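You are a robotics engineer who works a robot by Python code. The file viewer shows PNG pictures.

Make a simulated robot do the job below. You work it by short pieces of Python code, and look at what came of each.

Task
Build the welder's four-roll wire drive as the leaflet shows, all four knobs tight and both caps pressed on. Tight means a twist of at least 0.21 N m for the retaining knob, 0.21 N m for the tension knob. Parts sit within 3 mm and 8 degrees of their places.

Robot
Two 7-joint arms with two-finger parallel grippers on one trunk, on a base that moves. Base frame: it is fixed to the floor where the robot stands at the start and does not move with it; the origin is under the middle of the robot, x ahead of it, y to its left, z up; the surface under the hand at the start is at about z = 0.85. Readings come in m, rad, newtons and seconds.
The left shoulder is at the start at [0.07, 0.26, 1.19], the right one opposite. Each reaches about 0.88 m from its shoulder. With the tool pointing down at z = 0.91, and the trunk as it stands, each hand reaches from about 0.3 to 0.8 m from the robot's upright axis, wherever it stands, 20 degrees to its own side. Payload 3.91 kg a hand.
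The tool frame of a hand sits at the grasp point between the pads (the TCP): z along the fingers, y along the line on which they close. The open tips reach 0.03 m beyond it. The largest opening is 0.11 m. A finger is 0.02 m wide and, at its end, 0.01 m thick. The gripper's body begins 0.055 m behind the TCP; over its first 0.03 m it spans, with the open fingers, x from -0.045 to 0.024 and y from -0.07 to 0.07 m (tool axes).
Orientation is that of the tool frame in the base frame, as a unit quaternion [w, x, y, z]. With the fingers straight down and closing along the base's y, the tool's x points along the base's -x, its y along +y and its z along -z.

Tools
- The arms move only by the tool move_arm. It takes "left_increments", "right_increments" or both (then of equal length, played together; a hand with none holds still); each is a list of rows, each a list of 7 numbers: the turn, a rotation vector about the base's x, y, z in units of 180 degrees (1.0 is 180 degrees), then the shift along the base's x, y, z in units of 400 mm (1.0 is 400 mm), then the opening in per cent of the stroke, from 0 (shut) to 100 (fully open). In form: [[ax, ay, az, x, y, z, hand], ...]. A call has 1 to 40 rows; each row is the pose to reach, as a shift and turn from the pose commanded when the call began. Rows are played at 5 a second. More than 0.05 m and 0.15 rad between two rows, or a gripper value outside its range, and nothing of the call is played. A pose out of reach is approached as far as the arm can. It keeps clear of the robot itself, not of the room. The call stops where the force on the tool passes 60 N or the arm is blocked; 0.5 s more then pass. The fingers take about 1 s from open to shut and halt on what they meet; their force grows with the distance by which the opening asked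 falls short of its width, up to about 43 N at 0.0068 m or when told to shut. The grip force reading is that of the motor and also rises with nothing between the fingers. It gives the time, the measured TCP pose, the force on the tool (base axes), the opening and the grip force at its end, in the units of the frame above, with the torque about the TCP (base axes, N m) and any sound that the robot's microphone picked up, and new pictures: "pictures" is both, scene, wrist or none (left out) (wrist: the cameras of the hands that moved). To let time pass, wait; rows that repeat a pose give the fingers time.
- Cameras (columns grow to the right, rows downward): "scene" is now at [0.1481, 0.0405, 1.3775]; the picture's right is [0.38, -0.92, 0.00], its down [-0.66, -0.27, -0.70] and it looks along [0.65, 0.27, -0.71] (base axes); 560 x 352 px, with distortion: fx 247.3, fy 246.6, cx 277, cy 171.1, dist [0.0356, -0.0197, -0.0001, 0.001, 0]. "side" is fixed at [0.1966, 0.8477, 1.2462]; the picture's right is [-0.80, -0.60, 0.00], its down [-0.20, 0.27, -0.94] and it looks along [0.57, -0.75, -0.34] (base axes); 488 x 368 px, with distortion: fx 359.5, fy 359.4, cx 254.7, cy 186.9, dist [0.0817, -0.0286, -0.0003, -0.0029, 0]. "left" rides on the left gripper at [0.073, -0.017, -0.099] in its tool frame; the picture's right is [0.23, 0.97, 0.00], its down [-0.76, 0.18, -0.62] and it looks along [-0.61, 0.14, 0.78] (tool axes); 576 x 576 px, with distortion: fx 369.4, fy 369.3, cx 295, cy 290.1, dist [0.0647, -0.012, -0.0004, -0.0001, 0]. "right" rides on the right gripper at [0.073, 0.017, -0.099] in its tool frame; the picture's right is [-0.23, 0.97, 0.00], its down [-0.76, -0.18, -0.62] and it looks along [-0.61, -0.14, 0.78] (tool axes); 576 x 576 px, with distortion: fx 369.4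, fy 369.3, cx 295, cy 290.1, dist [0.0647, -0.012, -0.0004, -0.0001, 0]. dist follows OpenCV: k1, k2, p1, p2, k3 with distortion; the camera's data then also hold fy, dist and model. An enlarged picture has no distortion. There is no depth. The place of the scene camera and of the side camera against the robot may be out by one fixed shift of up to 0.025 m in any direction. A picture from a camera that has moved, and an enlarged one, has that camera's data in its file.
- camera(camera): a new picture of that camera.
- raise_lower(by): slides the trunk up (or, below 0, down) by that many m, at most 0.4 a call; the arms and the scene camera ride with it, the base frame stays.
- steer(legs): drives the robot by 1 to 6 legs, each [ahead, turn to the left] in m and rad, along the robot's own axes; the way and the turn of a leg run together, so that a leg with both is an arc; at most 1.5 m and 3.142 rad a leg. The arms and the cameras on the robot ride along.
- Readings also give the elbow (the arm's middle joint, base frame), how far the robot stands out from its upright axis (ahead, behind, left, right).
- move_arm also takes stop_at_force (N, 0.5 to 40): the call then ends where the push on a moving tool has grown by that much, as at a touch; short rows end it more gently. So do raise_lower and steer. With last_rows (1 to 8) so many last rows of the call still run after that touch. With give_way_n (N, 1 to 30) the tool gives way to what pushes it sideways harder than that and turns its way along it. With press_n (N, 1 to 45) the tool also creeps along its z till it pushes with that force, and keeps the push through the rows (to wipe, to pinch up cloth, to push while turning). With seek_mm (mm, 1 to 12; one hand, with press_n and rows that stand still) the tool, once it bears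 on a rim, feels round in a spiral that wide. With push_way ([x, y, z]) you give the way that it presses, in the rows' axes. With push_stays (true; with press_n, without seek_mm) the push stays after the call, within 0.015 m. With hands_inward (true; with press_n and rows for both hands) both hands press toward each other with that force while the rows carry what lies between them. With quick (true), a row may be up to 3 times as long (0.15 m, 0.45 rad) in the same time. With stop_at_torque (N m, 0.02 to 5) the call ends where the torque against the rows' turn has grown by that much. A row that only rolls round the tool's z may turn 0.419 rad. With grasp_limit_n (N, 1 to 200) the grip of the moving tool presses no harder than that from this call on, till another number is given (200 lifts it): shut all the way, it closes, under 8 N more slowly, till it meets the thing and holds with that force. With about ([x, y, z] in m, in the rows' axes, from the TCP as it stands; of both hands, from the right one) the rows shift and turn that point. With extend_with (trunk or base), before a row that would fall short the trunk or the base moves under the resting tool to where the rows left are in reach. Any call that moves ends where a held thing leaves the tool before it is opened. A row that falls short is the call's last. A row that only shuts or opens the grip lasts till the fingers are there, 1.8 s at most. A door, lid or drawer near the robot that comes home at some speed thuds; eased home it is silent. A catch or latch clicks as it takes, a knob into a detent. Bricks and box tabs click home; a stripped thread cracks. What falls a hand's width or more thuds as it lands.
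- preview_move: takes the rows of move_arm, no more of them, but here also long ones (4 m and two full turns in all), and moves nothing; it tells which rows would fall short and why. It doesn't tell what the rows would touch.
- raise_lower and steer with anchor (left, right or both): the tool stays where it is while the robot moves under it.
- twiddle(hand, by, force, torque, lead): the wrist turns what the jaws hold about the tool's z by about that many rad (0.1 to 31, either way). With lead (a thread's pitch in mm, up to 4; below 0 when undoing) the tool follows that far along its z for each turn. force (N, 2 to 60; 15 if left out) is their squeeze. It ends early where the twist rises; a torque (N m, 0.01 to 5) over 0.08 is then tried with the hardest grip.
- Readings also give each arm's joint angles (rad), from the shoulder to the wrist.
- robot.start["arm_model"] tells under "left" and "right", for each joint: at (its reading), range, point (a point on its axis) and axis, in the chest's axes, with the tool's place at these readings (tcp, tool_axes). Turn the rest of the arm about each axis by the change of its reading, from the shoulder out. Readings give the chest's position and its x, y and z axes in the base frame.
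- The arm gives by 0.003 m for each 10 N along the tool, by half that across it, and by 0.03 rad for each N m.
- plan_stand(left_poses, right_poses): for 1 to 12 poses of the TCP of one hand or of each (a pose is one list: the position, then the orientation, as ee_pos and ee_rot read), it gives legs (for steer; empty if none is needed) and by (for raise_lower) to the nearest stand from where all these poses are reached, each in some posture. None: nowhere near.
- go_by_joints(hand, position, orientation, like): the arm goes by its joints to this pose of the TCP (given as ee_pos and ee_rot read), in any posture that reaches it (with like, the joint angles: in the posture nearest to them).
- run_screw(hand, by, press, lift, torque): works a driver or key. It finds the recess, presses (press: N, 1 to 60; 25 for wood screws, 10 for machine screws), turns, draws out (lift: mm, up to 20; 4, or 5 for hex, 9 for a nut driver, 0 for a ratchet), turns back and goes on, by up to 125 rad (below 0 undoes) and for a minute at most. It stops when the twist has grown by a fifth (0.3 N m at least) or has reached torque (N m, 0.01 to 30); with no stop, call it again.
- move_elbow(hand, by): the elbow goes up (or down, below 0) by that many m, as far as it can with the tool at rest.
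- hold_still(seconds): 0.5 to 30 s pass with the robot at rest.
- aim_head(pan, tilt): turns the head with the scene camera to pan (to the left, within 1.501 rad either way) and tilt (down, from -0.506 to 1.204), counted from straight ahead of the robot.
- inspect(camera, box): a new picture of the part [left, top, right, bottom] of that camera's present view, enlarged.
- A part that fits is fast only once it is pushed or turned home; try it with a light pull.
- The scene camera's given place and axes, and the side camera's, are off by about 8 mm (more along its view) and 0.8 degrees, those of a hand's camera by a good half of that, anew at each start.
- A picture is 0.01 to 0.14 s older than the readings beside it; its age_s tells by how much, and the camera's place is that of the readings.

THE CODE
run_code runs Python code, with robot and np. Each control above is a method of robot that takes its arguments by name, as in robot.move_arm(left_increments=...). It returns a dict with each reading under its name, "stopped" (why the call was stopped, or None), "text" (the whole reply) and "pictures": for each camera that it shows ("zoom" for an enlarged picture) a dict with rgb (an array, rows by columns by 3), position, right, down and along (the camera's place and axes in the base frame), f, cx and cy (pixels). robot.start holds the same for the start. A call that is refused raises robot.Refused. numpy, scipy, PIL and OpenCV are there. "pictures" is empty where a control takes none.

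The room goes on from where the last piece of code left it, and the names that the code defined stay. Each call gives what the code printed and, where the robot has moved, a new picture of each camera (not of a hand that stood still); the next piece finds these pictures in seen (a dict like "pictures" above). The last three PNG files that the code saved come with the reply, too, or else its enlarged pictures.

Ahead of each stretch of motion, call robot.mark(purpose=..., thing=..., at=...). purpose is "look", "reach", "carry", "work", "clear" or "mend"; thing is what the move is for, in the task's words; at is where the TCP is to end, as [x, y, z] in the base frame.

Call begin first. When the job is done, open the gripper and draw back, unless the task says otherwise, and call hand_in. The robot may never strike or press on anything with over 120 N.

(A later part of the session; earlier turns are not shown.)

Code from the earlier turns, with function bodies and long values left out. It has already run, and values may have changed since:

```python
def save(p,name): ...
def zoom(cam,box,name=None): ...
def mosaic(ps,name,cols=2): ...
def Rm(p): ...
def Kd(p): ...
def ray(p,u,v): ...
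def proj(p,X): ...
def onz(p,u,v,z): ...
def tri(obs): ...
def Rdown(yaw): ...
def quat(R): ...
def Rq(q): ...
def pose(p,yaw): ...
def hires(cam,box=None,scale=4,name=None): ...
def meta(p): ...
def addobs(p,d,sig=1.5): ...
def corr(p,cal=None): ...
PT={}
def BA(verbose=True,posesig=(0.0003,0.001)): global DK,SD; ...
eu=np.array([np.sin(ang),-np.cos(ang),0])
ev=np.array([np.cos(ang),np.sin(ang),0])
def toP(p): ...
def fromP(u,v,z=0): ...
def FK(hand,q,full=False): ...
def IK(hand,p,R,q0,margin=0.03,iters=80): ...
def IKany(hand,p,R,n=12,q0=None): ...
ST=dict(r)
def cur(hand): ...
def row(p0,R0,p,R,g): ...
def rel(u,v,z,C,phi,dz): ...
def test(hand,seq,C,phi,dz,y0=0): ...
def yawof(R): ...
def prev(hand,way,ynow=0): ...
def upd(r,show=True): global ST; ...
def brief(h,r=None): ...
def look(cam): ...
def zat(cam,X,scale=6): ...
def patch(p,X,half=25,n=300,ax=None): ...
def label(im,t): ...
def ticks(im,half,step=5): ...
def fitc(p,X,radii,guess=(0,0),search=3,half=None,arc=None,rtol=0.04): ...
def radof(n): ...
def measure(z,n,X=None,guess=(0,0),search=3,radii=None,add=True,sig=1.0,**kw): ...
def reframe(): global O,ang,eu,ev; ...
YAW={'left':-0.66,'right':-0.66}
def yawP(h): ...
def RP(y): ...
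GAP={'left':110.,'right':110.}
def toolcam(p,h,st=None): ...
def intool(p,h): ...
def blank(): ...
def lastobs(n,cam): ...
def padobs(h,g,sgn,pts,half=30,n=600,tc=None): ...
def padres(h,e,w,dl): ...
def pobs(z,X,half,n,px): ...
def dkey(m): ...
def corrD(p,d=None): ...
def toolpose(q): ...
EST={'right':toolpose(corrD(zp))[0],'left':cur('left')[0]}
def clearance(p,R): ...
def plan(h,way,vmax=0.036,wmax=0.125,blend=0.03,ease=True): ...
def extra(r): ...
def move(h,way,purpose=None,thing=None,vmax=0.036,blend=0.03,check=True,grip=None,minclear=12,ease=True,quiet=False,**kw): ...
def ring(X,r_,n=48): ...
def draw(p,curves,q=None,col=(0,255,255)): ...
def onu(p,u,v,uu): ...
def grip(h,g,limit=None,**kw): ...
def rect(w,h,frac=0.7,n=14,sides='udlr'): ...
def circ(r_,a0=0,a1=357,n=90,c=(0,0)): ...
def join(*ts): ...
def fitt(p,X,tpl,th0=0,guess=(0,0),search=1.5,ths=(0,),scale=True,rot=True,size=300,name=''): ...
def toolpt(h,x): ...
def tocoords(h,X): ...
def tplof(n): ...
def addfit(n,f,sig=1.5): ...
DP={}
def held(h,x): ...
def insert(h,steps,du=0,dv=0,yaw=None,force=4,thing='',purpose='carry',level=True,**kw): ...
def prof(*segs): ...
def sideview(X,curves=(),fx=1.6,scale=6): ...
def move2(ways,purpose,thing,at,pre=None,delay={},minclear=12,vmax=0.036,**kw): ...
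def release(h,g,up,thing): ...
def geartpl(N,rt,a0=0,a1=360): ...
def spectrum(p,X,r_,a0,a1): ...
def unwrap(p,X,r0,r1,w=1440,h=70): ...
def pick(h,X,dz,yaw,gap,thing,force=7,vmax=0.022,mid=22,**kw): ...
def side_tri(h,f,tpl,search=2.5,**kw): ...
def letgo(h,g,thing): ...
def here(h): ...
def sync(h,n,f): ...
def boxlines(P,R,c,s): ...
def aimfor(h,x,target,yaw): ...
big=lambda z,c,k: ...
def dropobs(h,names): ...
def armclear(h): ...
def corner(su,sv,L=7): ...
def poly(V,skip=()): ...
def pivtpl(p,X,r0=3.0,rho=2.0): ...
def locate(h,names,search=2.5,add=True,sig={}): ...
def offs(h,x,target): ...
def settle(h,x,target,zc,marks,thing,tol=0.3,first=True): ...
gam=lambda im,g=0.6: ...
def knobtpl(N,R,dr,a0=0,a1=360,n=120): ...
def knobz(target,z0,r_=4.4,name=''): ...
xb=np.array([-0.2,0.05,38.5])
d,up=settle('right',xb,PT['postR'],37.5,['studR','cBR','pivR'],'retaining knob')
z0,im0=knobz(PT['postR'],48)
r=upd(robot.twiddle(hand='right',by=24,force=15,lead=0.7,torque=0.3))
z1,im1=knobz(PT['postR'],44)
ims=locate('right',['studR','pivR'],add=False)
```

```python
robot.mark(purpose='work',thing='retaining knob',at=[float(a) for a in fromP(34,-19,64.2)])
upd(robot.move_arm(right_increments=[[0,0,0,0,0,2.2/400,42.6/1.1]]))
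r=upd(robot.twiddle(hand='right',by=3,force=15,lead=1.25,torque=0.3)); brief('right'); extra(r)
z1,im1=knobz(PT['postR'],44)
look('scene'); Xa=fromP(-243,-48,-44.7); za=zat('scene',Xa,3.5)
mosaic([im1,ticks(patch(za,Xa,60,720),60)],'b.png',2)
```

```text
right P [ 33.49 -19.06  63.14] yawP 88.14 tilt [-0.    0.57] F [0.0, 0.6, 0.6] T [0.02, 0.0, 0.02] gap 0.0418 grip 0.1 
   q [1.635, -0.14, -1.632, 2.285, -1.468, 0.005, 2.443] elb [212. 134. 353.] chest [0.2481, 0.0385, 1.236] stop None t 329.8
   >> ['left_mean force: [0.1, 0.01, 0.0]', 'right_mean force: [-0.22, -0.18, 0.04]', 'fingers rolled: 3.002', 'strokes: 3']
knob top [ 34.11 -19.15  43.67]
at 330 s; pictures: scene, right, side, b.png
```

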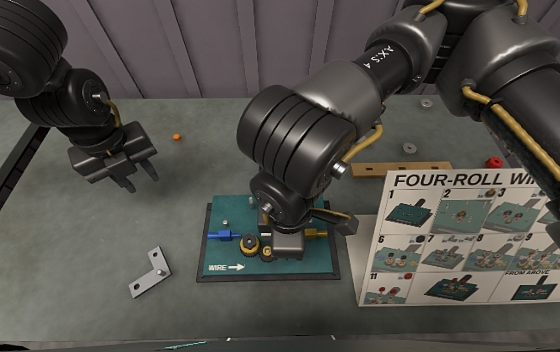

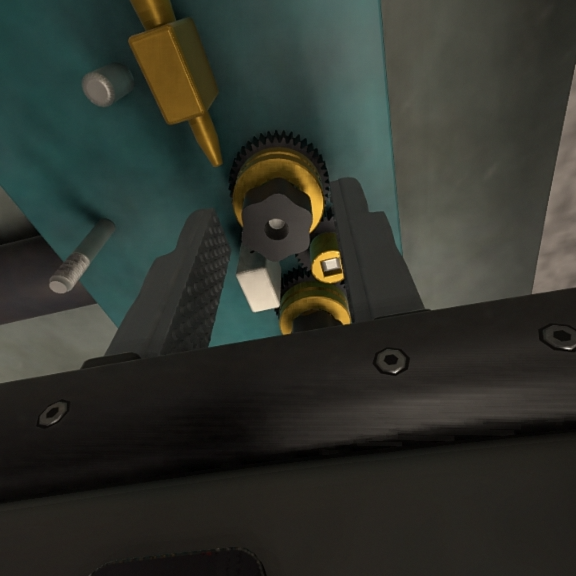

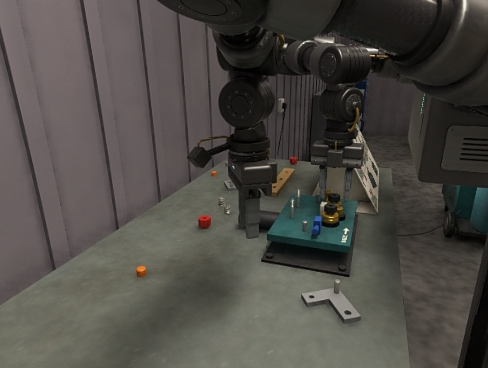

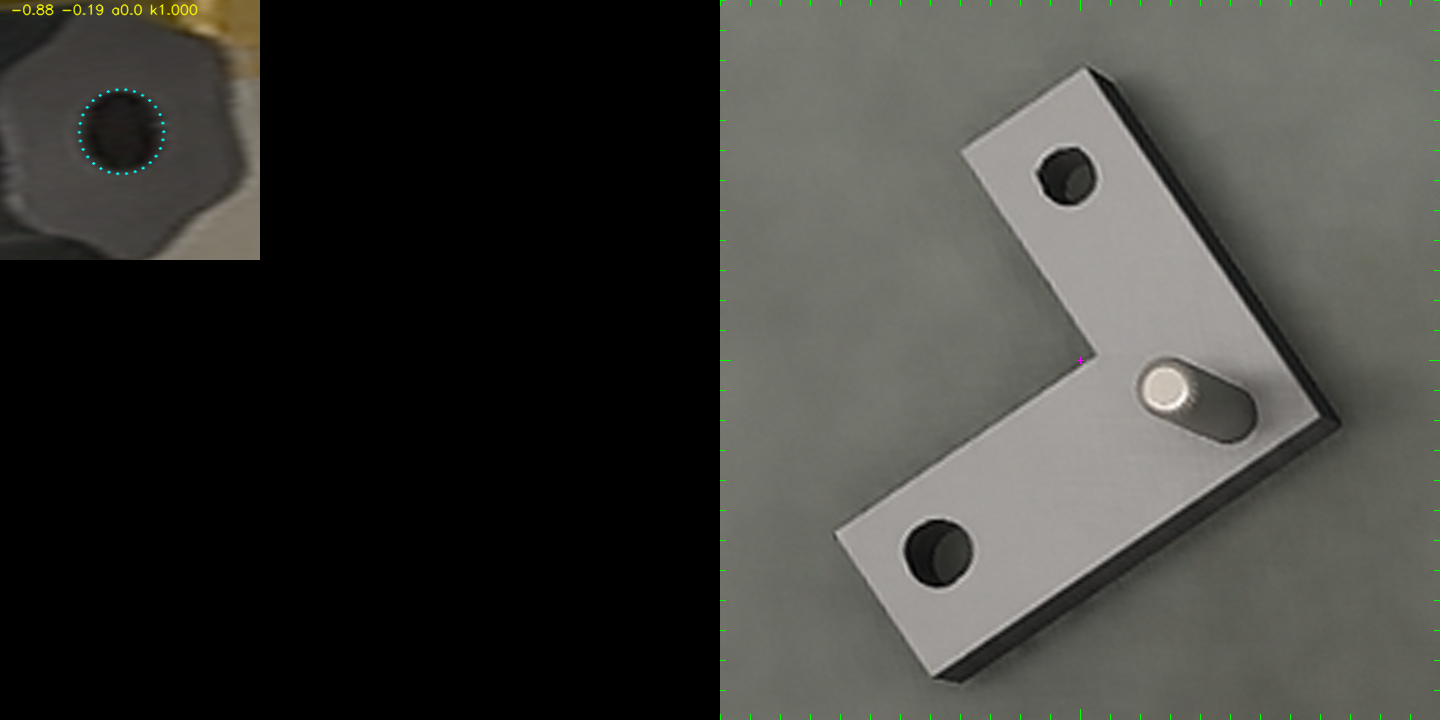

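```python
YAW['right']=-271.9; EST['right']=cur('right')[0]
def twist(h,total,step,torque,thing,lead=0.0,hold=0):
    n=int(round(total/step)); rows=[[0,0,-(k+1)*step/np.pi,0,0,-lead*(k+1)*step/(2*np.pi)/400,0] for k in range(n)]
    robot.mark(purpose='work',thing=thing,at=[float(a) for a in EST[h]]); y0=yawP(h)
    r=upd(robot.move_arm(**{h+'_increments':rows},stop_at_torque=torque)); YAW[h]=y0-np.degrees(total)/2; brief(h); extra(r); print('turned %.1f deg'%(y0-yawP(h))); return r
robot.mark(purpose='work',thing='retaining knob',at=[float(a) for a in EST['right']])
grip('right',0,15); print(ST['right_wrist_torque'])
r=twist('right',0.48,0.03,0.3,'retaining knob')
z1,im1=knobz(PT['postR'],44); mosaic([im1],'b.png',1)
```

```text
right gap 0.0272 grip 12.2 F [-0.5, 0.2, -0.7] stop None
   >> ['left_mean force: [-0.09, 0.05, 0.07]', 'right_mean force: [-0.18, 0.11, 0.05]']
[-0.01, 0.07, -0.02]
right P [ 33.93 -19.31  63.14] yawP 60.76 tilt [0.05 0.48] F [-0.8, -0.8, 0.1] T [-0.03, -0.03, 0.08] gap 0.0271 grip 13.5 
   q [1.829, -0.166, -1.812, 2.29, -1.183, 0.012, 2.929] elb [201. 126. 417.] chest [0.2471, 0.0394, 1.2351] stop None t 336.1
turned 27.4 deg
knob top [ 34.11 -19.09  43.7 ]
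at 336 s; pictures: scene, right, side, b.png
```

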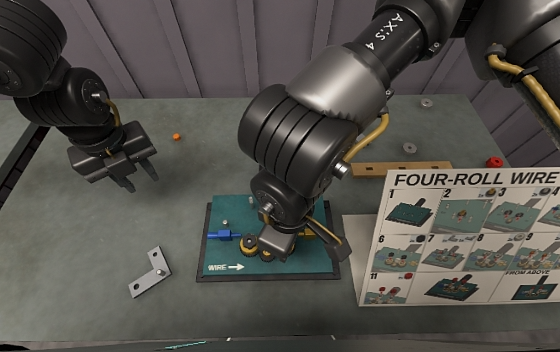

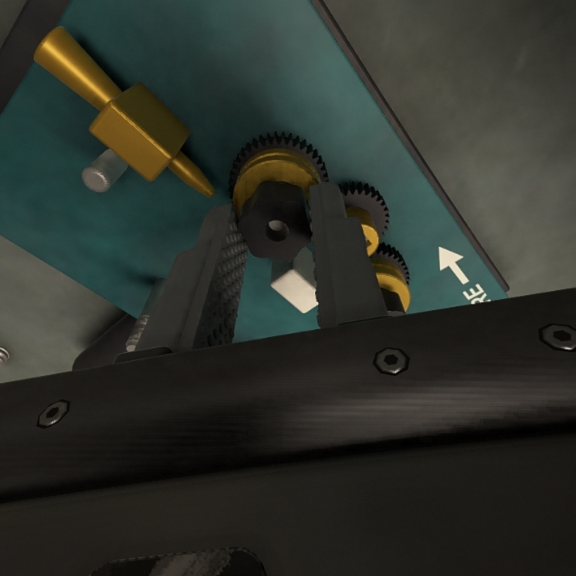

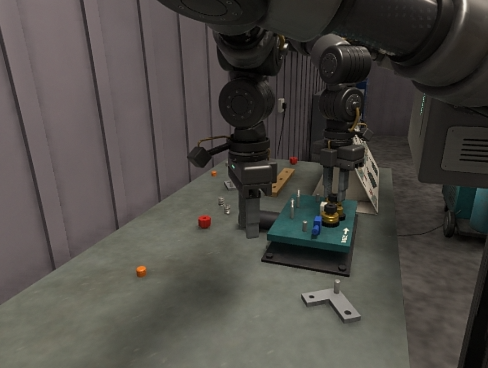

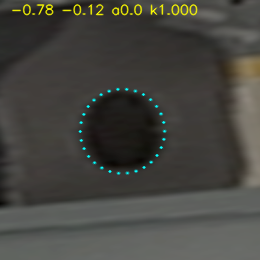

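```python
def phase(h,X,N=6,R=13.85,dr=1.9,a=None):
    look(h); z=zat(h,X,4); f=fitt(z,X,circ(4.4 if N==6 else 4.6),rot=False,search=2.5,size=330)
    f2=fitt(z,f['X'],knobtpl(N,R,dr),ths=np.arange(0,360/N,3),search=0.3,name='lobes',size=440); print('phase',round(f2['th']%(360/N),1),'k',round(f2['k'],3)); return f2['im']
im=phase('right',fromP(34.1,-19,43.7))
x=robot.hold_still(seconds=0.5); print(x['right_wrist_torque'],x['right_finger_force'],x['right_finger_gap'])
look('side'); mosaic([im,gam(big(zat('side',fromP(0,-19,30)),[],2.2))[150:650,250:850]],'b.png')
```

```text
phase 36.6 k 1.004
[-0.01, -0.01, 0.1] 13.3 0.0271
at 337 s; pictures: scene, side, b.png
```

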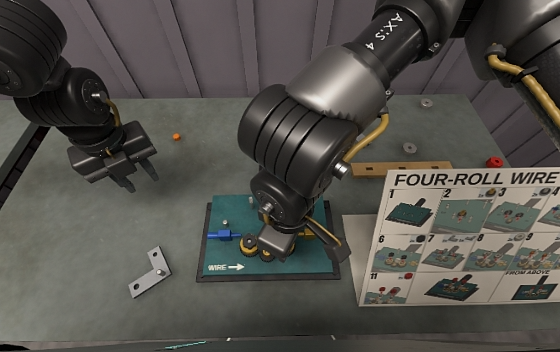

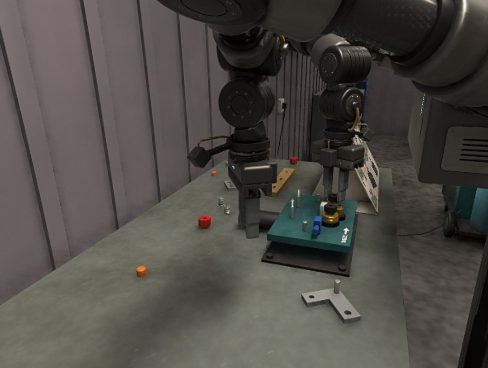

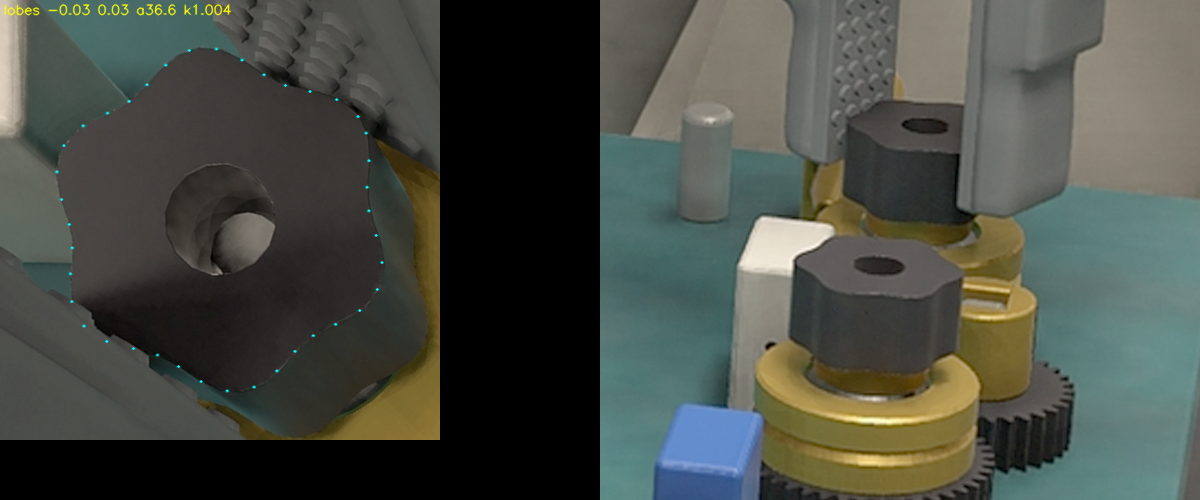

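```python
def backturn(h,deg,g,thing):
    n=int(np.ceil(np.radians(deg)/0.3)); rows=[[0,0,0,0,0,0,g/1.1]]+[[0,0,deg*(k+1)/n/180,0,0,0,g/1.1] for k in range(n)]
    robot.mark(purpose='work',thing=thing,at=[float(a) for a in EST[h]]); y0=yawP(h)
    upd(robot.move_arm(**{h+'_increments':rows})); YAW[h]=y0+deg; GAP[h]=g
backturn('right',45,35,'retaining knob')
grip('right',0,200); print(ST['right_wrist_torque'])
r=twist('right',0.6,0.03,0.3,'retaining knob')
im=phase('right',fromP(34.1,-19,43.7)); mosaic([im],'b.png',1)
```

```text
right gap 0.0266 grip 43.1 F [0.6, -0.2, -0.4] stop None
   >> ['left_mean force: [-0.47, -0.21, 0.25]', 'right_mean force: [0.1, 0.16, 0.03]']
[0.03, -0.02, -0.01]
right P [ 33.33 -19.22  63.14] yawP 102.29 tilt [-0.38  0.48] F [-1.2, -1.5, 0.5] T [0.01, -0.02, -0.09] gap 0.0266 grip 43.1 
   q [1.833, -0.171, -1.815, 2.283, -1.18, 0.023, 2.201] elb [202. 124. 418.] chest [0.2471, 0.0393, 1.2348] stop stopped in row 3 (right hand): the torque grew by the amount asked; the commanded pose is now the measured one t 340.2
   >> ['stopped in row 3 (right hand): the torque grew by the amount asked; the commanded pose is now the measured one']
turned 3.5 deg
phase 34.6 k 0.99
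at 340 s; pictures: scene, right, side, b.png
```

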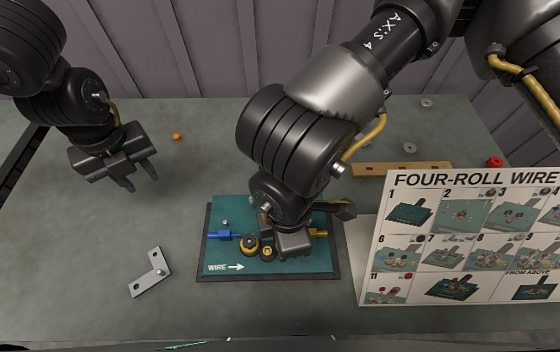

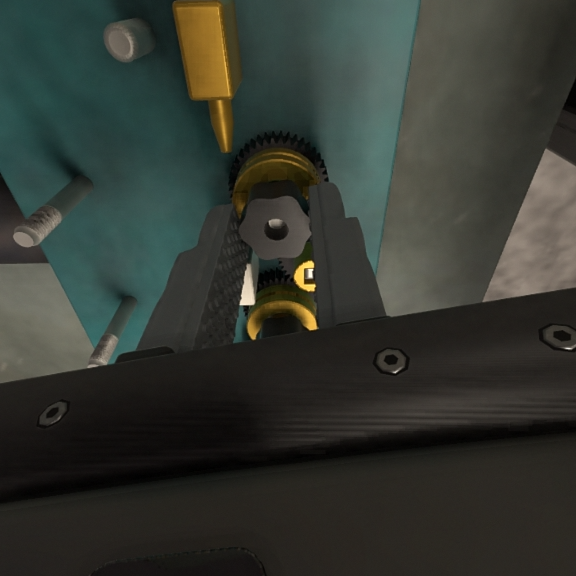

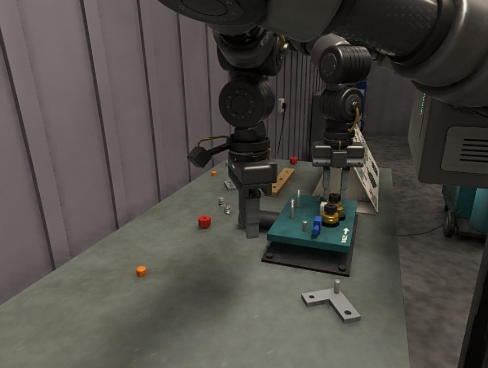

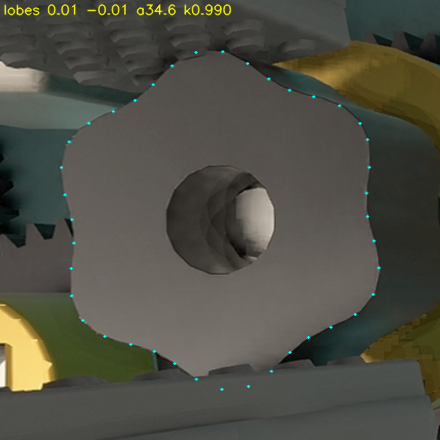

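```python
def pv(h,way,dz=0,shift=(0,0),phi=0):
    """preview as if the trunk stood dz mm higher and the base were shifted and turned"""
    y0=yawP(h); p0=cur(h)[0]; C0=toP(ST['chest position'])[:2]; c,s=np.cos(np.radians(phi)),np.sin(np.radians(phi)); rows=[]
    for u,v,z,y in way:
        d=np.array([u,v])-C0-np.array(shift); q=C0+np.array([c*d[0]+s*d[1],-s*d[0]+c*d[1]])
        rows.append([0,0,float((y-phi-y0)/180)]+[float(a) for a in(fromP(*q,z-dz)-p0)/0.4]+[40])
    return robot.preview_move(**{h+'_increments':rows})['text'][:170]
print(toP(ST['chest position']))
for dz in(0,40,60,80,100):
    print(dz,pv('left',[(-240,40,40,-146),(-236.6,-29.3,25,-146),(-236.6,-29.3,-23,-146),(-236.6,-29.3,10,-146),(-200,50,85,-160),(-34,52,90,-180),(-34,52,32,-180)],dz))
    print(dz,pv('right',[(40,40,110,-240),(150,200,100,-235),(267,345,30,-236),(267,345,-23,-236),(267,345,40,-236),(34,52,100,-180),(34,52,32,-180)],dz))
blank()
```

```text
[  29.658 -303.278  329.741]
0 left hand would fall short: row 2, 3, 4, 5 (row 2: joint 4 at its end (1 is at the shoulder); short by 0.069 m and 0.0 rad; another posture of the arm reaches the last po
0 every row is in reach
40 left hand would fall short: row 2, 4, 5, 7 (row 2: joint 3, 4 at its end (1 is at the shoulder); short by 0.042 m and 0.0 rad; the last pose is in reach with the trunk mo
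40 every row is in reach
60 left hand would fall short: row 2, 4, 7 (row 2: joint 3, 4 at its end (1 is at the shoulder); short by 0.025 m and 0.0 rad; the last pose is in reach with the trunk moved
60 every row is in reach
80 left hand would fall short: row 2, 7 (row 2: joint 3, 4 at its end (1 is at the shoulder); short by 0.005 m and 0.0 rad; the last pose is in reach with the trunk moved by
80 every row is in reach
100 left hand would fall short: row 7 (row 7: the arm would meet the other arm; short by 0.057 m and 0.0 rad; the last pose is in reach with the trunk moved by 0.05 m; with e
100 every row is in reach
at 340 s; pictures: scene, side, z.png
```

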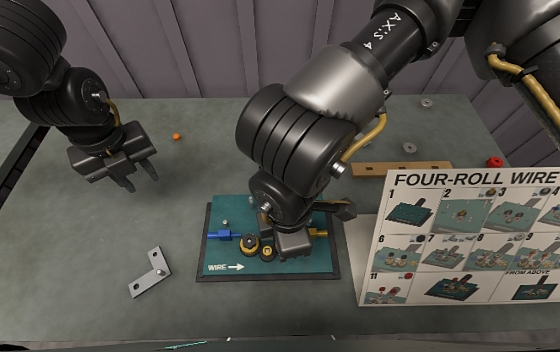

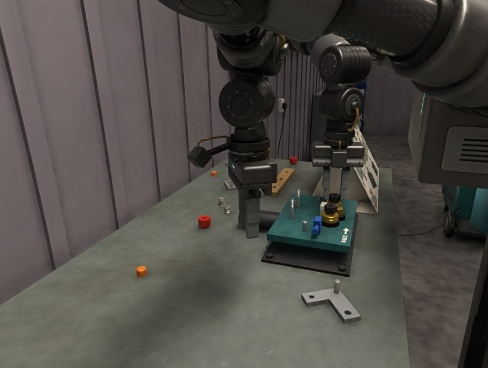

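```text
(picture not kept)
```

```python
EST['right']=cur('right')[0]; letgo('right',37,'retaining knob')
robot.mark(purpose='clear',thing='retaining knob',at=[float(a) for a in EST['right']+[0,0,0.095]])
r=upd(robot.raise_lower(by=0.095)); print(r['stopped'],ST['chest position'])
for h in('left','right'): EST[h]=cur(h)[0]; print(h,here(h))
def armgrip(k):
    s,b,p=[toP(PT['a%d%s'%(k,t)]) for t in('s','b','pin')]; d=(s-p)[:2]; a=np.degrees(np.arctan2(d[1],d[0]))
    a2=np.degrees(np.arctan2(*(s-b)[1::-1]))+(90-np.degrees(np.arctan2(40.2,52.9 if k==1 else -52.9)))
    G=s[:2]-14.5*np.array([np.cos(np.radians(a2)),np.sin(np.radians(a2))]); print('arm',k,'dir',round(a,2),round(a2,2),'grip',G.round(2),s[2].round(2)); return G,a2-270,s[2]
G1,y1,_=armgrip(1); G2,y2,_=armgrip(2)
u,v,z=here('right')
move2({'left':[(-246,30,70,y1,38),(*G1,22,y1,38)],'right':[(70,90,140,-250,38),(190,250,90,y2,38),(*G2,22,y2,38)]},'reach','pressure arm','left')
print('arm axis to leaflet',armclear('right'))
look('left');look('right')
FA={}
for h,k in(('left',1),('right',2)):
    for t,r_ in(('s',4.85),('b',5.7)):
        n='a%d%s'%(k,t); z=zat(h,PT[n],5)
        if z is not None: FA[n]=fitt(z,PT[n],circ(r_),search=3,rot=False,name=n,size=300)
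mosaic([f['im'] for f in FA.values()],'a.png',4)
```

```text
right open 0.0365 [-0.7, 0.1, 0.1] None
None [0.2481, 0.0395, 1.3276]
left [-252.2506   96.34    189.541 ]
right [ 32.3837 -17.9499 159.141 ]
arm 1 dir 124.37 123.86 grip [-236.6   -29.55] -44.68
arm 2 dir 34.35 34.55 grip [267.5  345.71] -44.7
left P [-234.47  -29.96   21.34] yawP -146.07 tilt [0.05 0.15] F [0.6, -0.2, 0.0] T [0.0, -0.01, 0.0] gap 0.0378 grip 0.0 
   q [1.429, 0.63, -2.203, 2.496, -1.19, -0.627, 0.808] elb [-426.   89.  361.] chest [0.2479, 0.0384, 1.3313] stop None t 346.0
   est [-236.6   -29.55   22.  ] rows 8 clear [327. 314.]
right P [266.78 344.97  21.44] yawP 124.74 tilt [0.07 0.22] F [0.2, 0.1, 0.0] T [0.0, -0.04, 0.0] gap 0.0373 grip 0.1 
   q [1.529, 0.19, -2.22, 0.901, -1.005, 0.358, 0.211] elb [341. 137. 389.] chest [0.2479, 0.0384, 1.3313] stop None t 346.0
   est [267.5  345.71  22.  ] rows 15 clear [28. 74.]
arm axis to leaflet [190. 213. 309.]
at 346 s; pictures: scene, right, left, side, a.png
```

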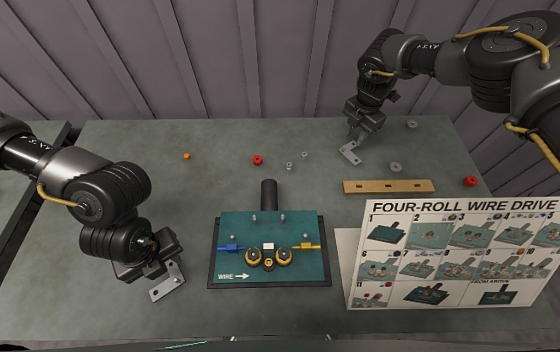

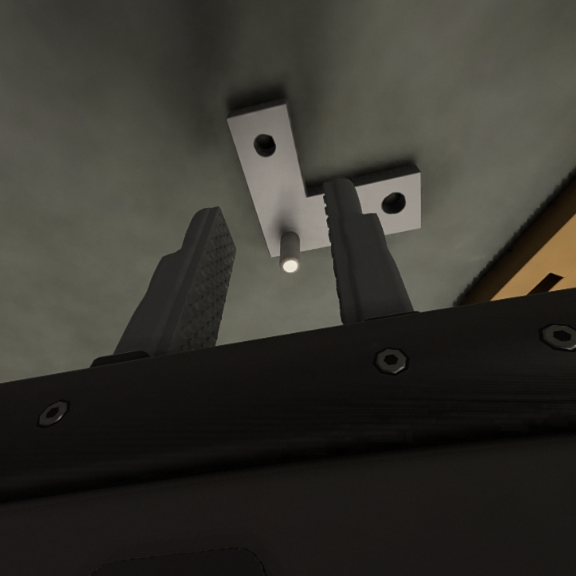

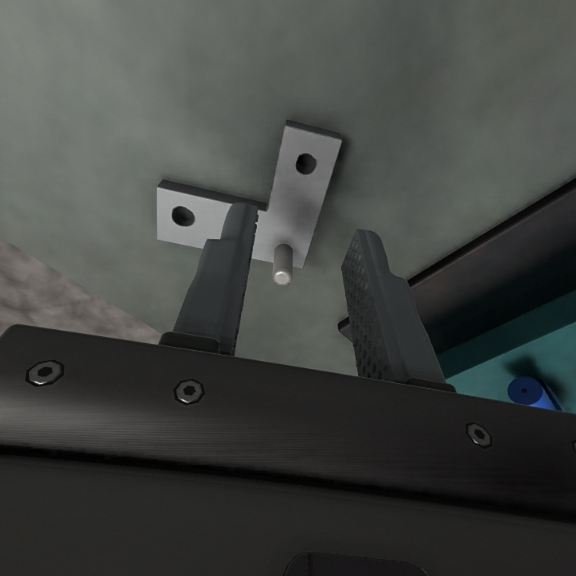

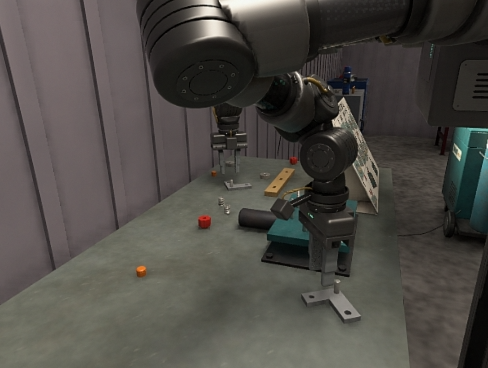

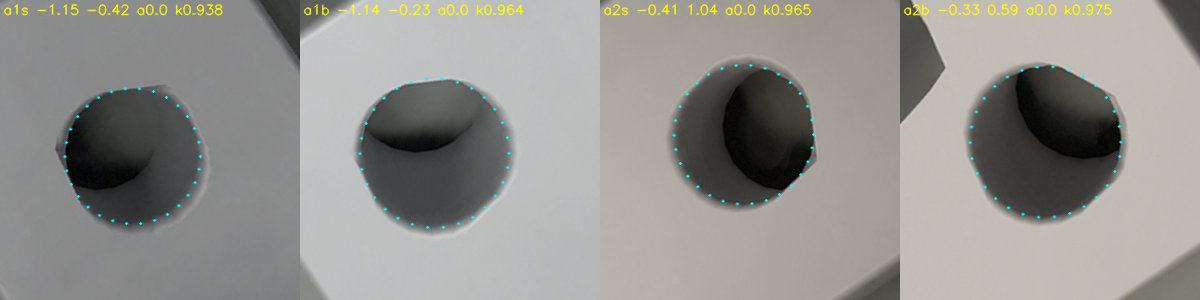

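```python
def armtpl(k,skip=()):
    V=np.array([(12.5,13),(-12.5,13),(-12.5,-27.7),(-65.4,-27.7),(-65.4,-56.5),(12.5,-56.5)],float)
    if k==2: V[:,0]*=-1
    return poly(V,skip)
def rot2(a): a=np.radians(a); return np.array([[np.cos(a),-np.sin(a)],[np.sin(a),np.cos(a)]])
ims=[];HOLE={}
for h,k,y in(('left',1,y1),('right',2,y2)):
    Xs=FA['a%ds'%k]['X']; z=zat(h,(PT['a%ds'%k]+PT['a%db'%k]+PT['a%dpin'%k]*0.7)/2.7,2.4)
    f=fitt(z,Xs,armtpl(k),th0=y+180,ths=(-1,0,1),search=1.2,name='arm%d'%k,size=700); FA[k]=f
    HOLE[k]=[rot2(-f['th'])@(toP(FA['a%d%s'%(k,t)]['X'])-toP(f['X']))[:2] for t in'sb']; print(k,f['th'],f['k'],HOLE[k]); ims.append(f['im'])
mosaic(ims,'a.png',2)
```

```text
1 34.065132243674746 1.001157279775706 [array([ 0.035 , -0.3832]), array([-52.8337, -40.2042])]
2 -55.68971226919536 1.0146291715481437 [array([-0.0327, -0.6462]), array([ 53.408 , -40.7782])]
at 346 s; pictures: a.png
```

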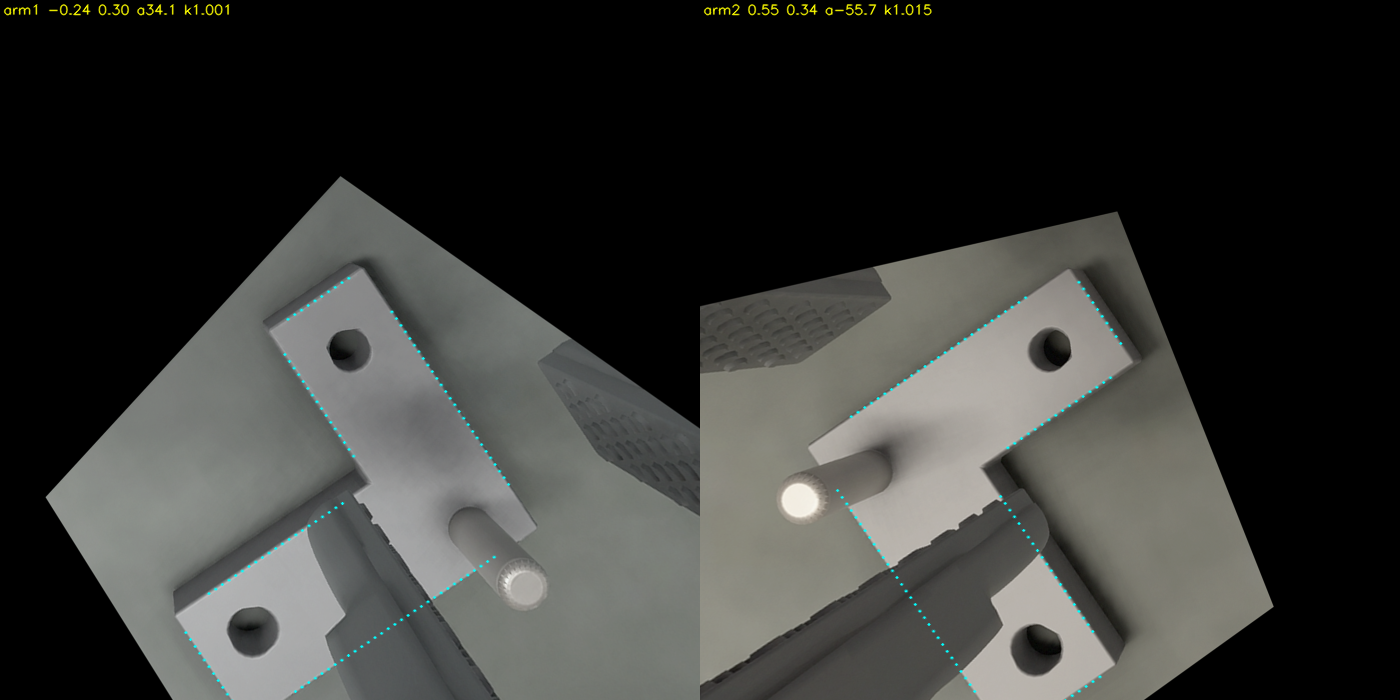

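```python
for n in('a1s','a1b','a2s','a2b'): addfit(n,FA[n],3)
sync('left','a1s',FA['a1s']); sync('right','a2s',FA['a2s'])
y1=FA[1]['th']-180; y2=FA[2]['th']-180
G1=PT['a1s']+(np.c_[eu,ev]@(rot2(y1+180)@[0,-14.0]))/1000; G2=PT['a2s']+(np.c_[eu,ev]@(rot2(y2+180)@[0,-14.0]))/1000
g=pick('left',G1,22,y1,35,'left pressure arm',force=18); assert 22<g<27
u,v,z=here('left')
move('left',[(u,v+2,12,y1,None),(-215,35,62,-155,None),(-150,65,92,-172,None),(-40,53,92,-180,None),(-34,53,83.5,-180,None)],'carry','left pressure arm')
ims=locate('left',['studR','pivR','cBR','cBL','studL'],add=False)
XS=toolpt('left',[14,0,22]); z=zat('left',XS,5); fs_=fitt(z,XS,circ(4.6),search=2.5,rot=False,name='small',size=220); xs=tocoords('left',fs_['X'])
XB=toolpt('left',[-26,-53,22]); XB2=toolpt('left',[-26,53,22]); XB=XB if toP(XB)[0]<toP(XB2)[0] else XB2
z=zat('left',XB,5); fb_=fitt(z,XB,circ(5.5),search=2.5,rot=False,name='big',size=220); xb=tocoords('left',fb_['X'])
print(xs,xb,np.linalg.norm(xs-xb),held('left',xs),held('left',xb))
mosaic(ims+[fs_['im'],fb_['im']],'a.png',7); mosaic([sideview(fromP(-50,50,40),fx=1.5)],'b.png',1)
```

```text
sync [-233.57  -29.82   21.72]
sync [268.41 343.25  24.27]
left gap 0.0253 grip 17.0 F [-0.4, -0.4, 1.5] stop None
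left P [-33.97  53.12  85.24] yawP -180.00 tilt [-0.13  0.09] F [0.0, 0.3, -1.2] T [-0.02, -0.03, -0.02] gap 0.0253 grip 16.3 
   q [1.628, 0.089, -1.953, 2.171, -1.222, -0.161, 0.482] elb [-230.  149.  435.] chest [0.2472, 0.038, 1.3302] stop None t 351.3
   est [-34.   53.   83.5] rows 11 clear [137. 340.]
left tool [-33.38  52.84  85.67] was [-34.   53.   83.5] yaw -179.92 tilt [-0.14 -0.01] d [0.9 0.5 1.5 0.6 0.8 1. ] res px {'studR': [-1.0, 1.0], 'pivR': [-3.0, 3.0], 'cBL': [-2.0, 2.0], 'studL': [25.0, -11.0]}
[14.3353 -0.7323 21.9985] [-25.1047 -52.3726  21.9992] 64.9787672367301 [-34.1264  67.1157  63.6382] [-85.7137  27.6064  63.7311]
at 351 s; pictures: scene, left, side, a.png, b.png
```

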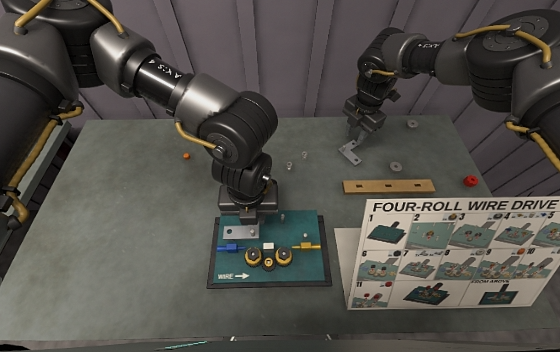

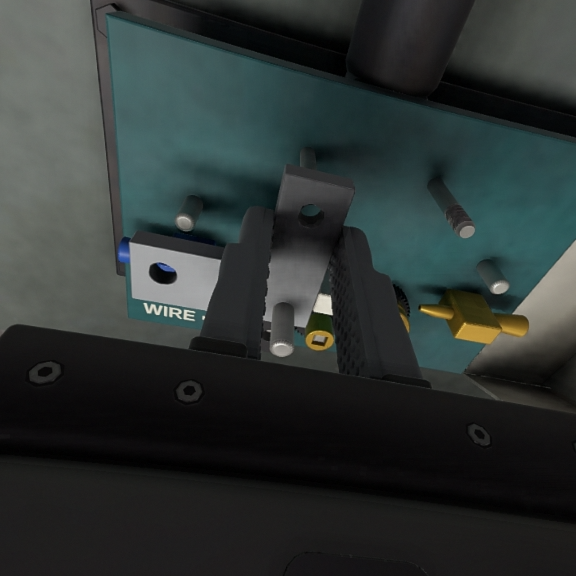

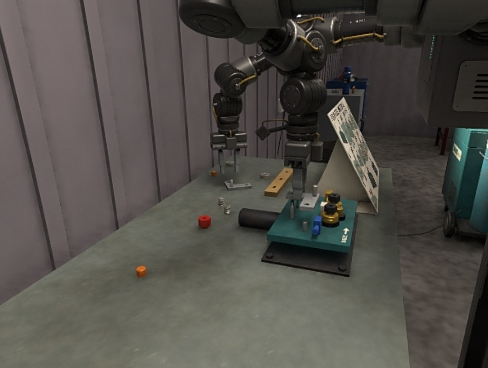

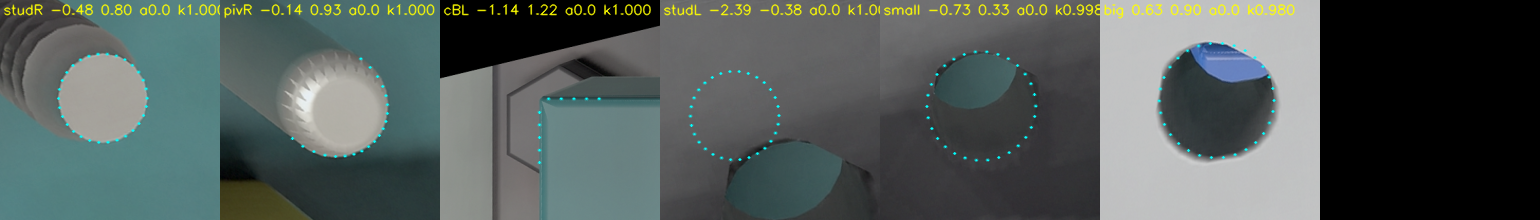

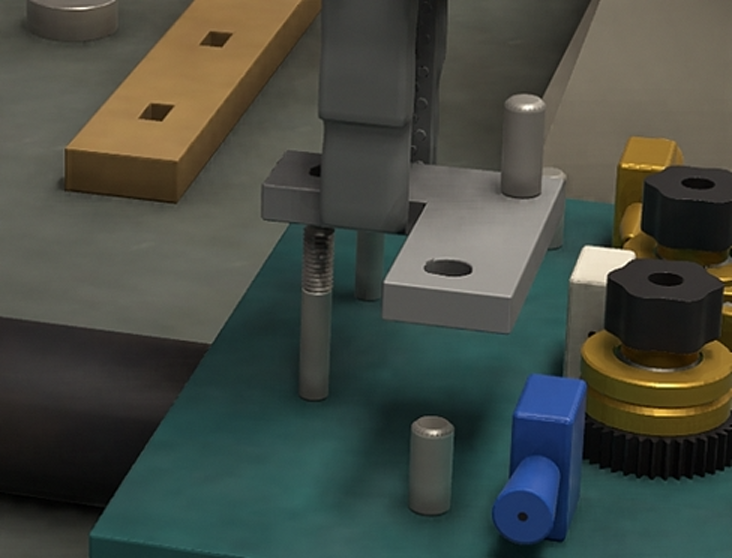

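```python
ims=locate('left',['studR','pivR','cBL','pivL'],add=False)
X,f_1=side_tri('left',fb_,circ(5.6),search=8,rot=False,size=260); XBt=X
XP=toolpt('left',[-34,-0.5,0]); z=zat('left',XP,6); fp_=fitt(z,XP,circ(3.0),search=3,rot=False,scale=False,name='pin',size=260)
X,f_2=side_tri('left',fp_,circ(3.2),search=8,rot=False,size=260)
P,R=DP['left']; V=np.array([(12.5,13),(-12.5,13),(-12.5,-27.7),(-65.4,-27.7),(-65.4,-56.5),(12.5,-56.5),(12.5,13)],float)
def armlines(P,R,xs,k=1,ths=(0,10)): return [P+np.array([[xs[0]+b,xs[1]+(a if k==1 else -a),xs[2]+t] for a,b in V])@R.T/1000 for t in ths]
zs_=zat('side',fromP(-50,50,50)); zr_=zat('left',toolpt('left',[-5,-22,22]),2)
mosaic([f_1['im'],fp_['im'],f_2['im']],'a.png',3); cs=armlines(P,R,[14.4,-0.3,22]); mosaic([big(zs_,cs,2.6)[170:750,380:1030],draw(zr_,cs,corrD(zr_))],'b.png')
```

```text
left tool [-33.53  52.73  85.79] was [-33.38  52.84  85.67] yaw -179.91 tilt [-0.12 -0.05] d [ 0.6  0.6  1.4  0.3 -0.1  0.7] res px {'studR': [1.0, -1.0], 'pivR': [-3.0, 1.0], 'cBL': [-0.0, 0.0], 'pivL': [1.0, 0.0]}
tri [-86.34  25.49  61.72] [np.float64(0.2), np.float64(0.2)] in tool [-27.11 -52.87  24.07]
tri [-33.38  17.22  86.31] [np.float64(0.2), np.float64(0.2)] in tool [-35.51   0.1   -0.45]
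at 351 s; pictures: a.png, b.png
```

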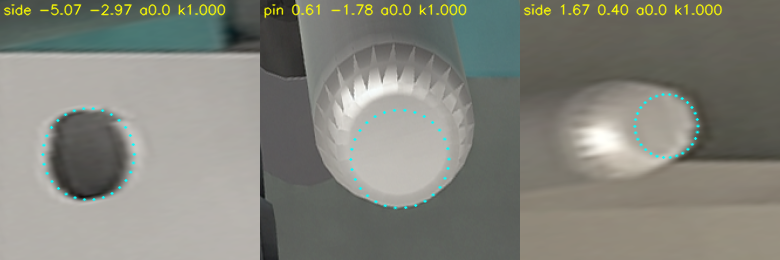

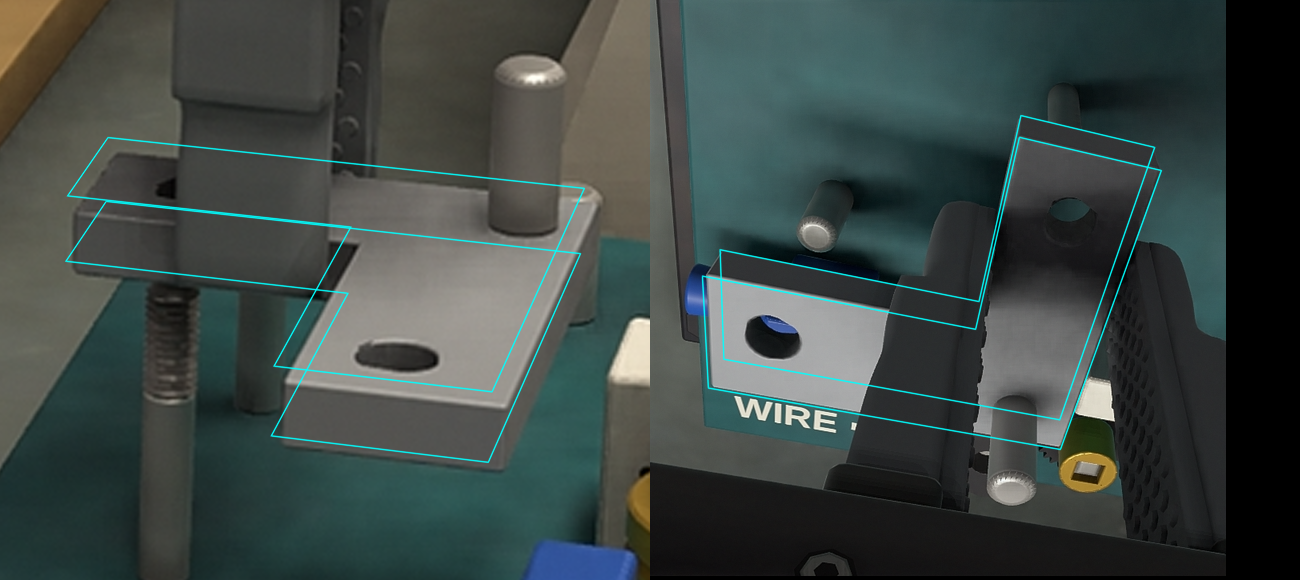

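```python
f=fitt(zr_,toolpt('left',[13.3,-0.4,24.1]),armtpl(1),th0=0,ths=(-.5,0,.5),search=1,scale=False,name='arm',size=500); print(f['th'],tocoords('left',f['X']))
xs=tocoords('left',f['X'])+[-0.35,0,10]; xbig=xs+[-39.9,-52.9,0]; print(held('left',xs),held('left',xbig),toP(PT['studL']),toP(PT['pivL']))
MK=['studR','pivR','cBL','pivL']
d,up=settle('left',xs,PT['studL'],47.85,MK,'left pressure arm')
insert('left',prof((up+3,1.2),(up+24,4.2)),du=d[0]*0.7,dv=d[1]*0.7,thing='left pressure arm',force=5,level=False)
ims=locate('left',['studR','studL','cBL']); print(held('left',xs),held('left',xbig))
mosaic([f['im'],sideview(fromP(-60,40,25),fx=1.35)],'b.png',2)
```

```text
0.16826589463021804 [13.6856 -0.2519 24.0995]
[-33.7761  65.9921  51.6609] [-86.6133  26.009   51.6959] [-34.034   67.0196  47.7898] [-86.9589  26.7765  22.0598]
off [-0.26  1.03] above rim 3.8
left tool [-34.31  54.54  83.48] was [-33.79  53.76  83.18] yaw -179.97 tilt [-0.14 -0.03] d [0.1 0.5 0.1 0.2 0.1 0.3] res px {'studR': [0.0, -1.0], 'pivR': [-2.0, 2.0], 'cBL': [-0.0, 0.0], 'pivL': [1.0, 1.0]}
off [ 0.52 -0.77] above rim 1.5
left tool [-33.57  53.65  83.18] was [-33.79  53.77  83.08] yaw -179.93 tilt [-0.06 -0.01] d [ 1.2 -0.4 -0.2  0.2 -0.1  0. ] res px {'studR': [0.0, -1.0], 'pivR': [-2.0, 3.0], 'cBL': [-0.0, 0.0], 'pivL': [0.0, 0.0]}
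final off [-0.2   0.07] above rim 1.2
left P [-33.93  55.43  56.44] yawP -180.00 tilt [-0.13  0.09] F [-0.2, 0.3, -2.0] T [0.0, 0.0, 0.02] gap 0.0253 grip 16.7 
   q [1.564, 0.08, -2.009, 2.108, -1.189, -0.223, 0.424] elb [-226.  148.  414.] chest [0.2466, 0.0392, 1.3341] stop None t 354.5
   est [-33.71  53.7   57.96]
left tool [-33.4   54.78  57.18] was [-33.71  53.7   57.96] yaw -179.84 tilt [-0.12 -0.13] d [ 0.7  0.3  0.   0.2 -0.2  0.2] res px {'studR': [0.0, 0.0], 'studL': [0.0, -1.0], 'cBL': [-0.0, 0.0]}
[-33.6092  68.0396  23.0461] [-86.4006  27.996   23.0168]
at 355 s; pictures: scene, left, side, b.png
```

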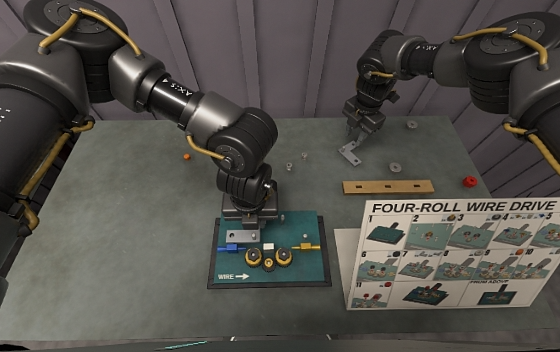

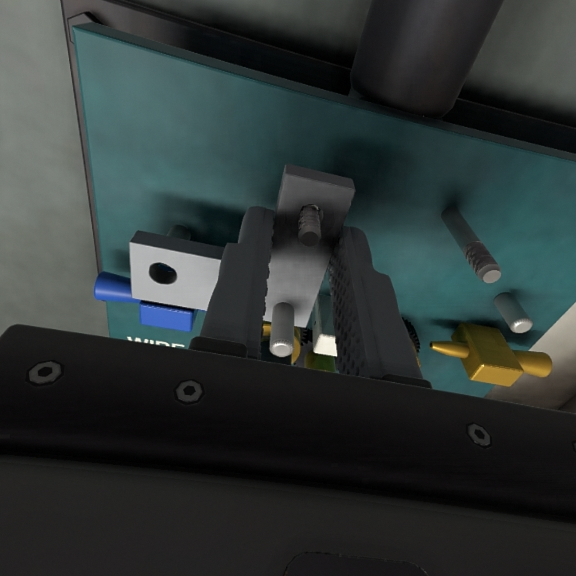

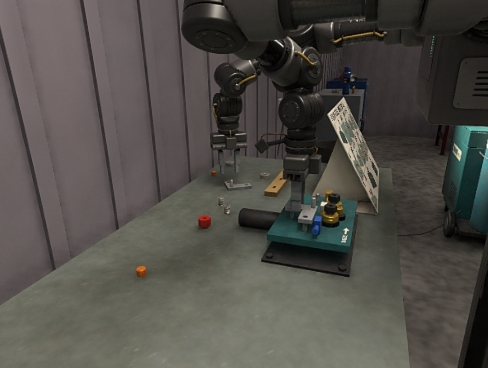

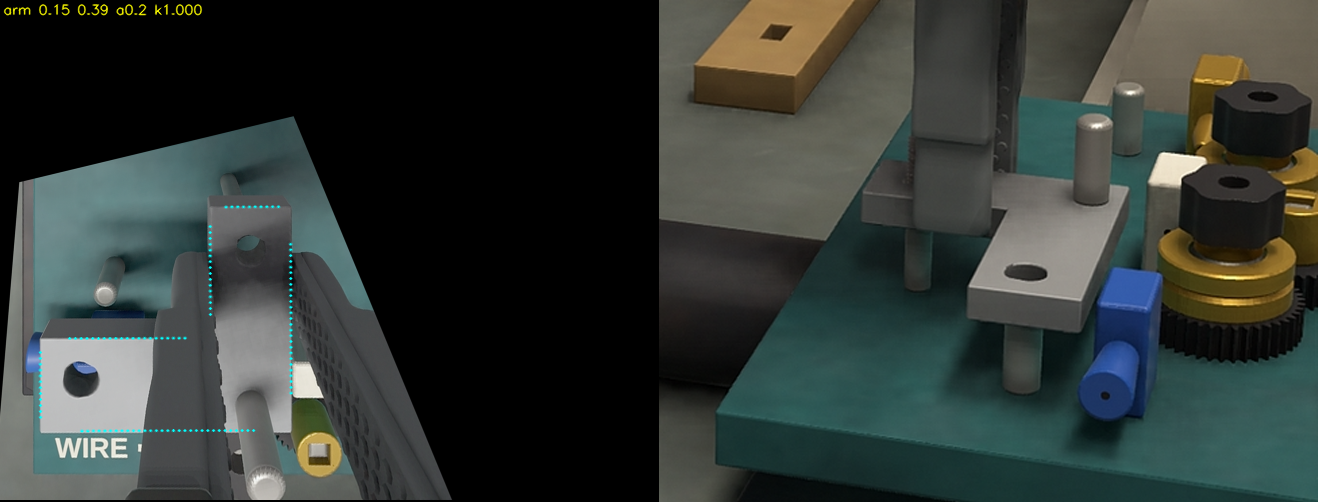

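```python
insert('left',[0,0.3]+prof((4.5,1.1),(20.5,4),(25.5,1))[0:],du=-0.45,dv=-0.85,thing='left pressure arm',force=6,level=False)
ims=locate('left',['studR','studL','cBL']); print(held('left',xs),held('left',xbig))
mosaic([sideview(fromP(-60,40,15),fx=1.35)],'b.png',1)
```

```text
left P [-36.47  53.54  53.64] yawP -180.00 tilt [-0.11 -0.02] F [3.4, 0.3, -2.5] T [0.01, -0.13, 0.02] gap 0.0255 grip 16.5 
   q [1.557, 0.084, -2.012, 2.112, -1.189, -0.236, 0.426] elb [-228.  150.  412.] chest [0.2468, 0.0389, 1.334] stop stopped in row 8 (left hand): the force on the tool changed by as much as was asked; the commanded pose now lies on the row's line, as far along as the tool got t 356.6
   est [-33.85  53.93  53.64]
   >> ["stopped in row 8 (left hand): the force on the tool changed by as much as was asked; the commanded pose now lies on the row's line, as far along as the tool got"]
left tool [-34.67  53.57  54.05] was [-33.85  53.93  53.64] yaw -179.91 tilt [-0.02 -0.19] d [ 0.5  0.4  1.   0.7 -1.1  0.1] res px {'studR': [1.0, 1.0], 'studL': [-1.0, -1.0], 'cBL': [0.0, 1.0]}
[-34.8358  66.8883  19.9395] [-87.6706  26.9023  19.7846]
at 357 s; pictures: scene, side, b.png
```

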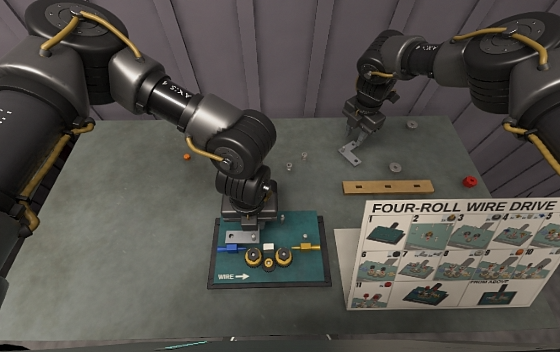

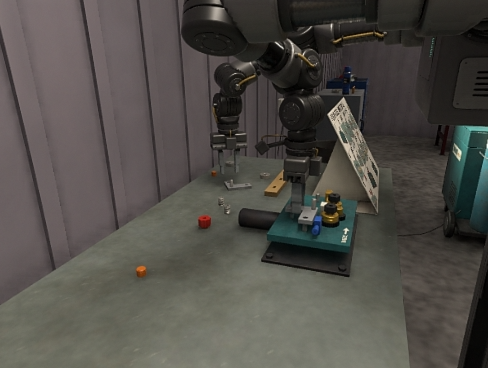

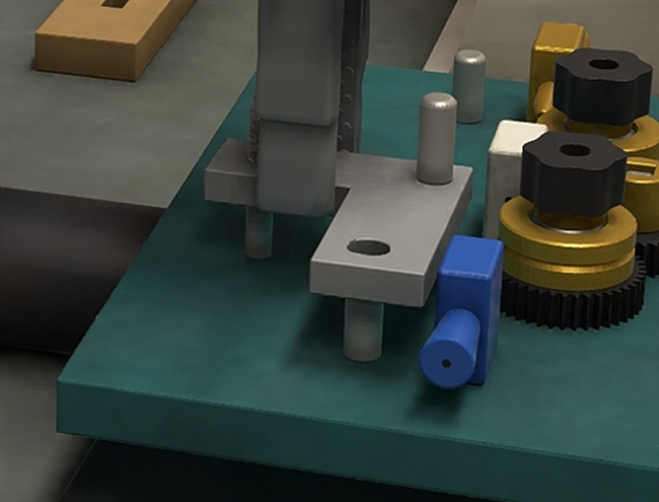

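```python
insert('left',[0,0.5]+prof((3.5,1.5),(17.5,3.5),(22.5,1))[1:],du=0.55,dv=0.5,thing='left pressure arm',force=7,level=False)
ims=locate('left',['studR','studL','cBL']); print(held('left',xs),held('left',xbig))
mosaic([sideview(fromP(-60,40,15),fx=1.35)],'b.png',1)
```

```text
left P [-34.85  53.    33.34] yawP -180.12 tilt [-0.11 -0.02] F [2.5, 0.0, -1.5] T [0.01, -0.14, -0.03] gap 0.0251 grip 16.5 
   q [1.513, 0.08, -2.035, 2.072, -1.178, -0.272, 0.387] elb [-227.  143.  394.] chest [0.2469, 0.0391, 1.334] stop stopped in row 12 (left hand): the force on the tool changed by as much as was asked; the commanded pose now lies on the row's line, as far along as the tool got t 359.9
   est [-34.12  54.07  33.34]
   >> ["stopped in row 12 (left hand): the force on the tool changed by as much as was asked; the commanded pose now lies on the row's line, as far along as the tool got"]
left tool [-34.1   53.54  34.17] was [-34.12  54.07  33.34] yaw -179.97 tilt [ 0.14 -0.1 ] d [ 0.3  0.5  0.5  0.7 -1.1  1.8] res px {'studR': [1.0, 0.0], 'studL': [-0.0, -2.0], 'cBL': [-0.0, 1.0]}
[-34.3005  66.9542   0.104 ] [-87.1818  27.0299  -0.0886]
at 360 s; pictures: scene, left, side, b.png
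```

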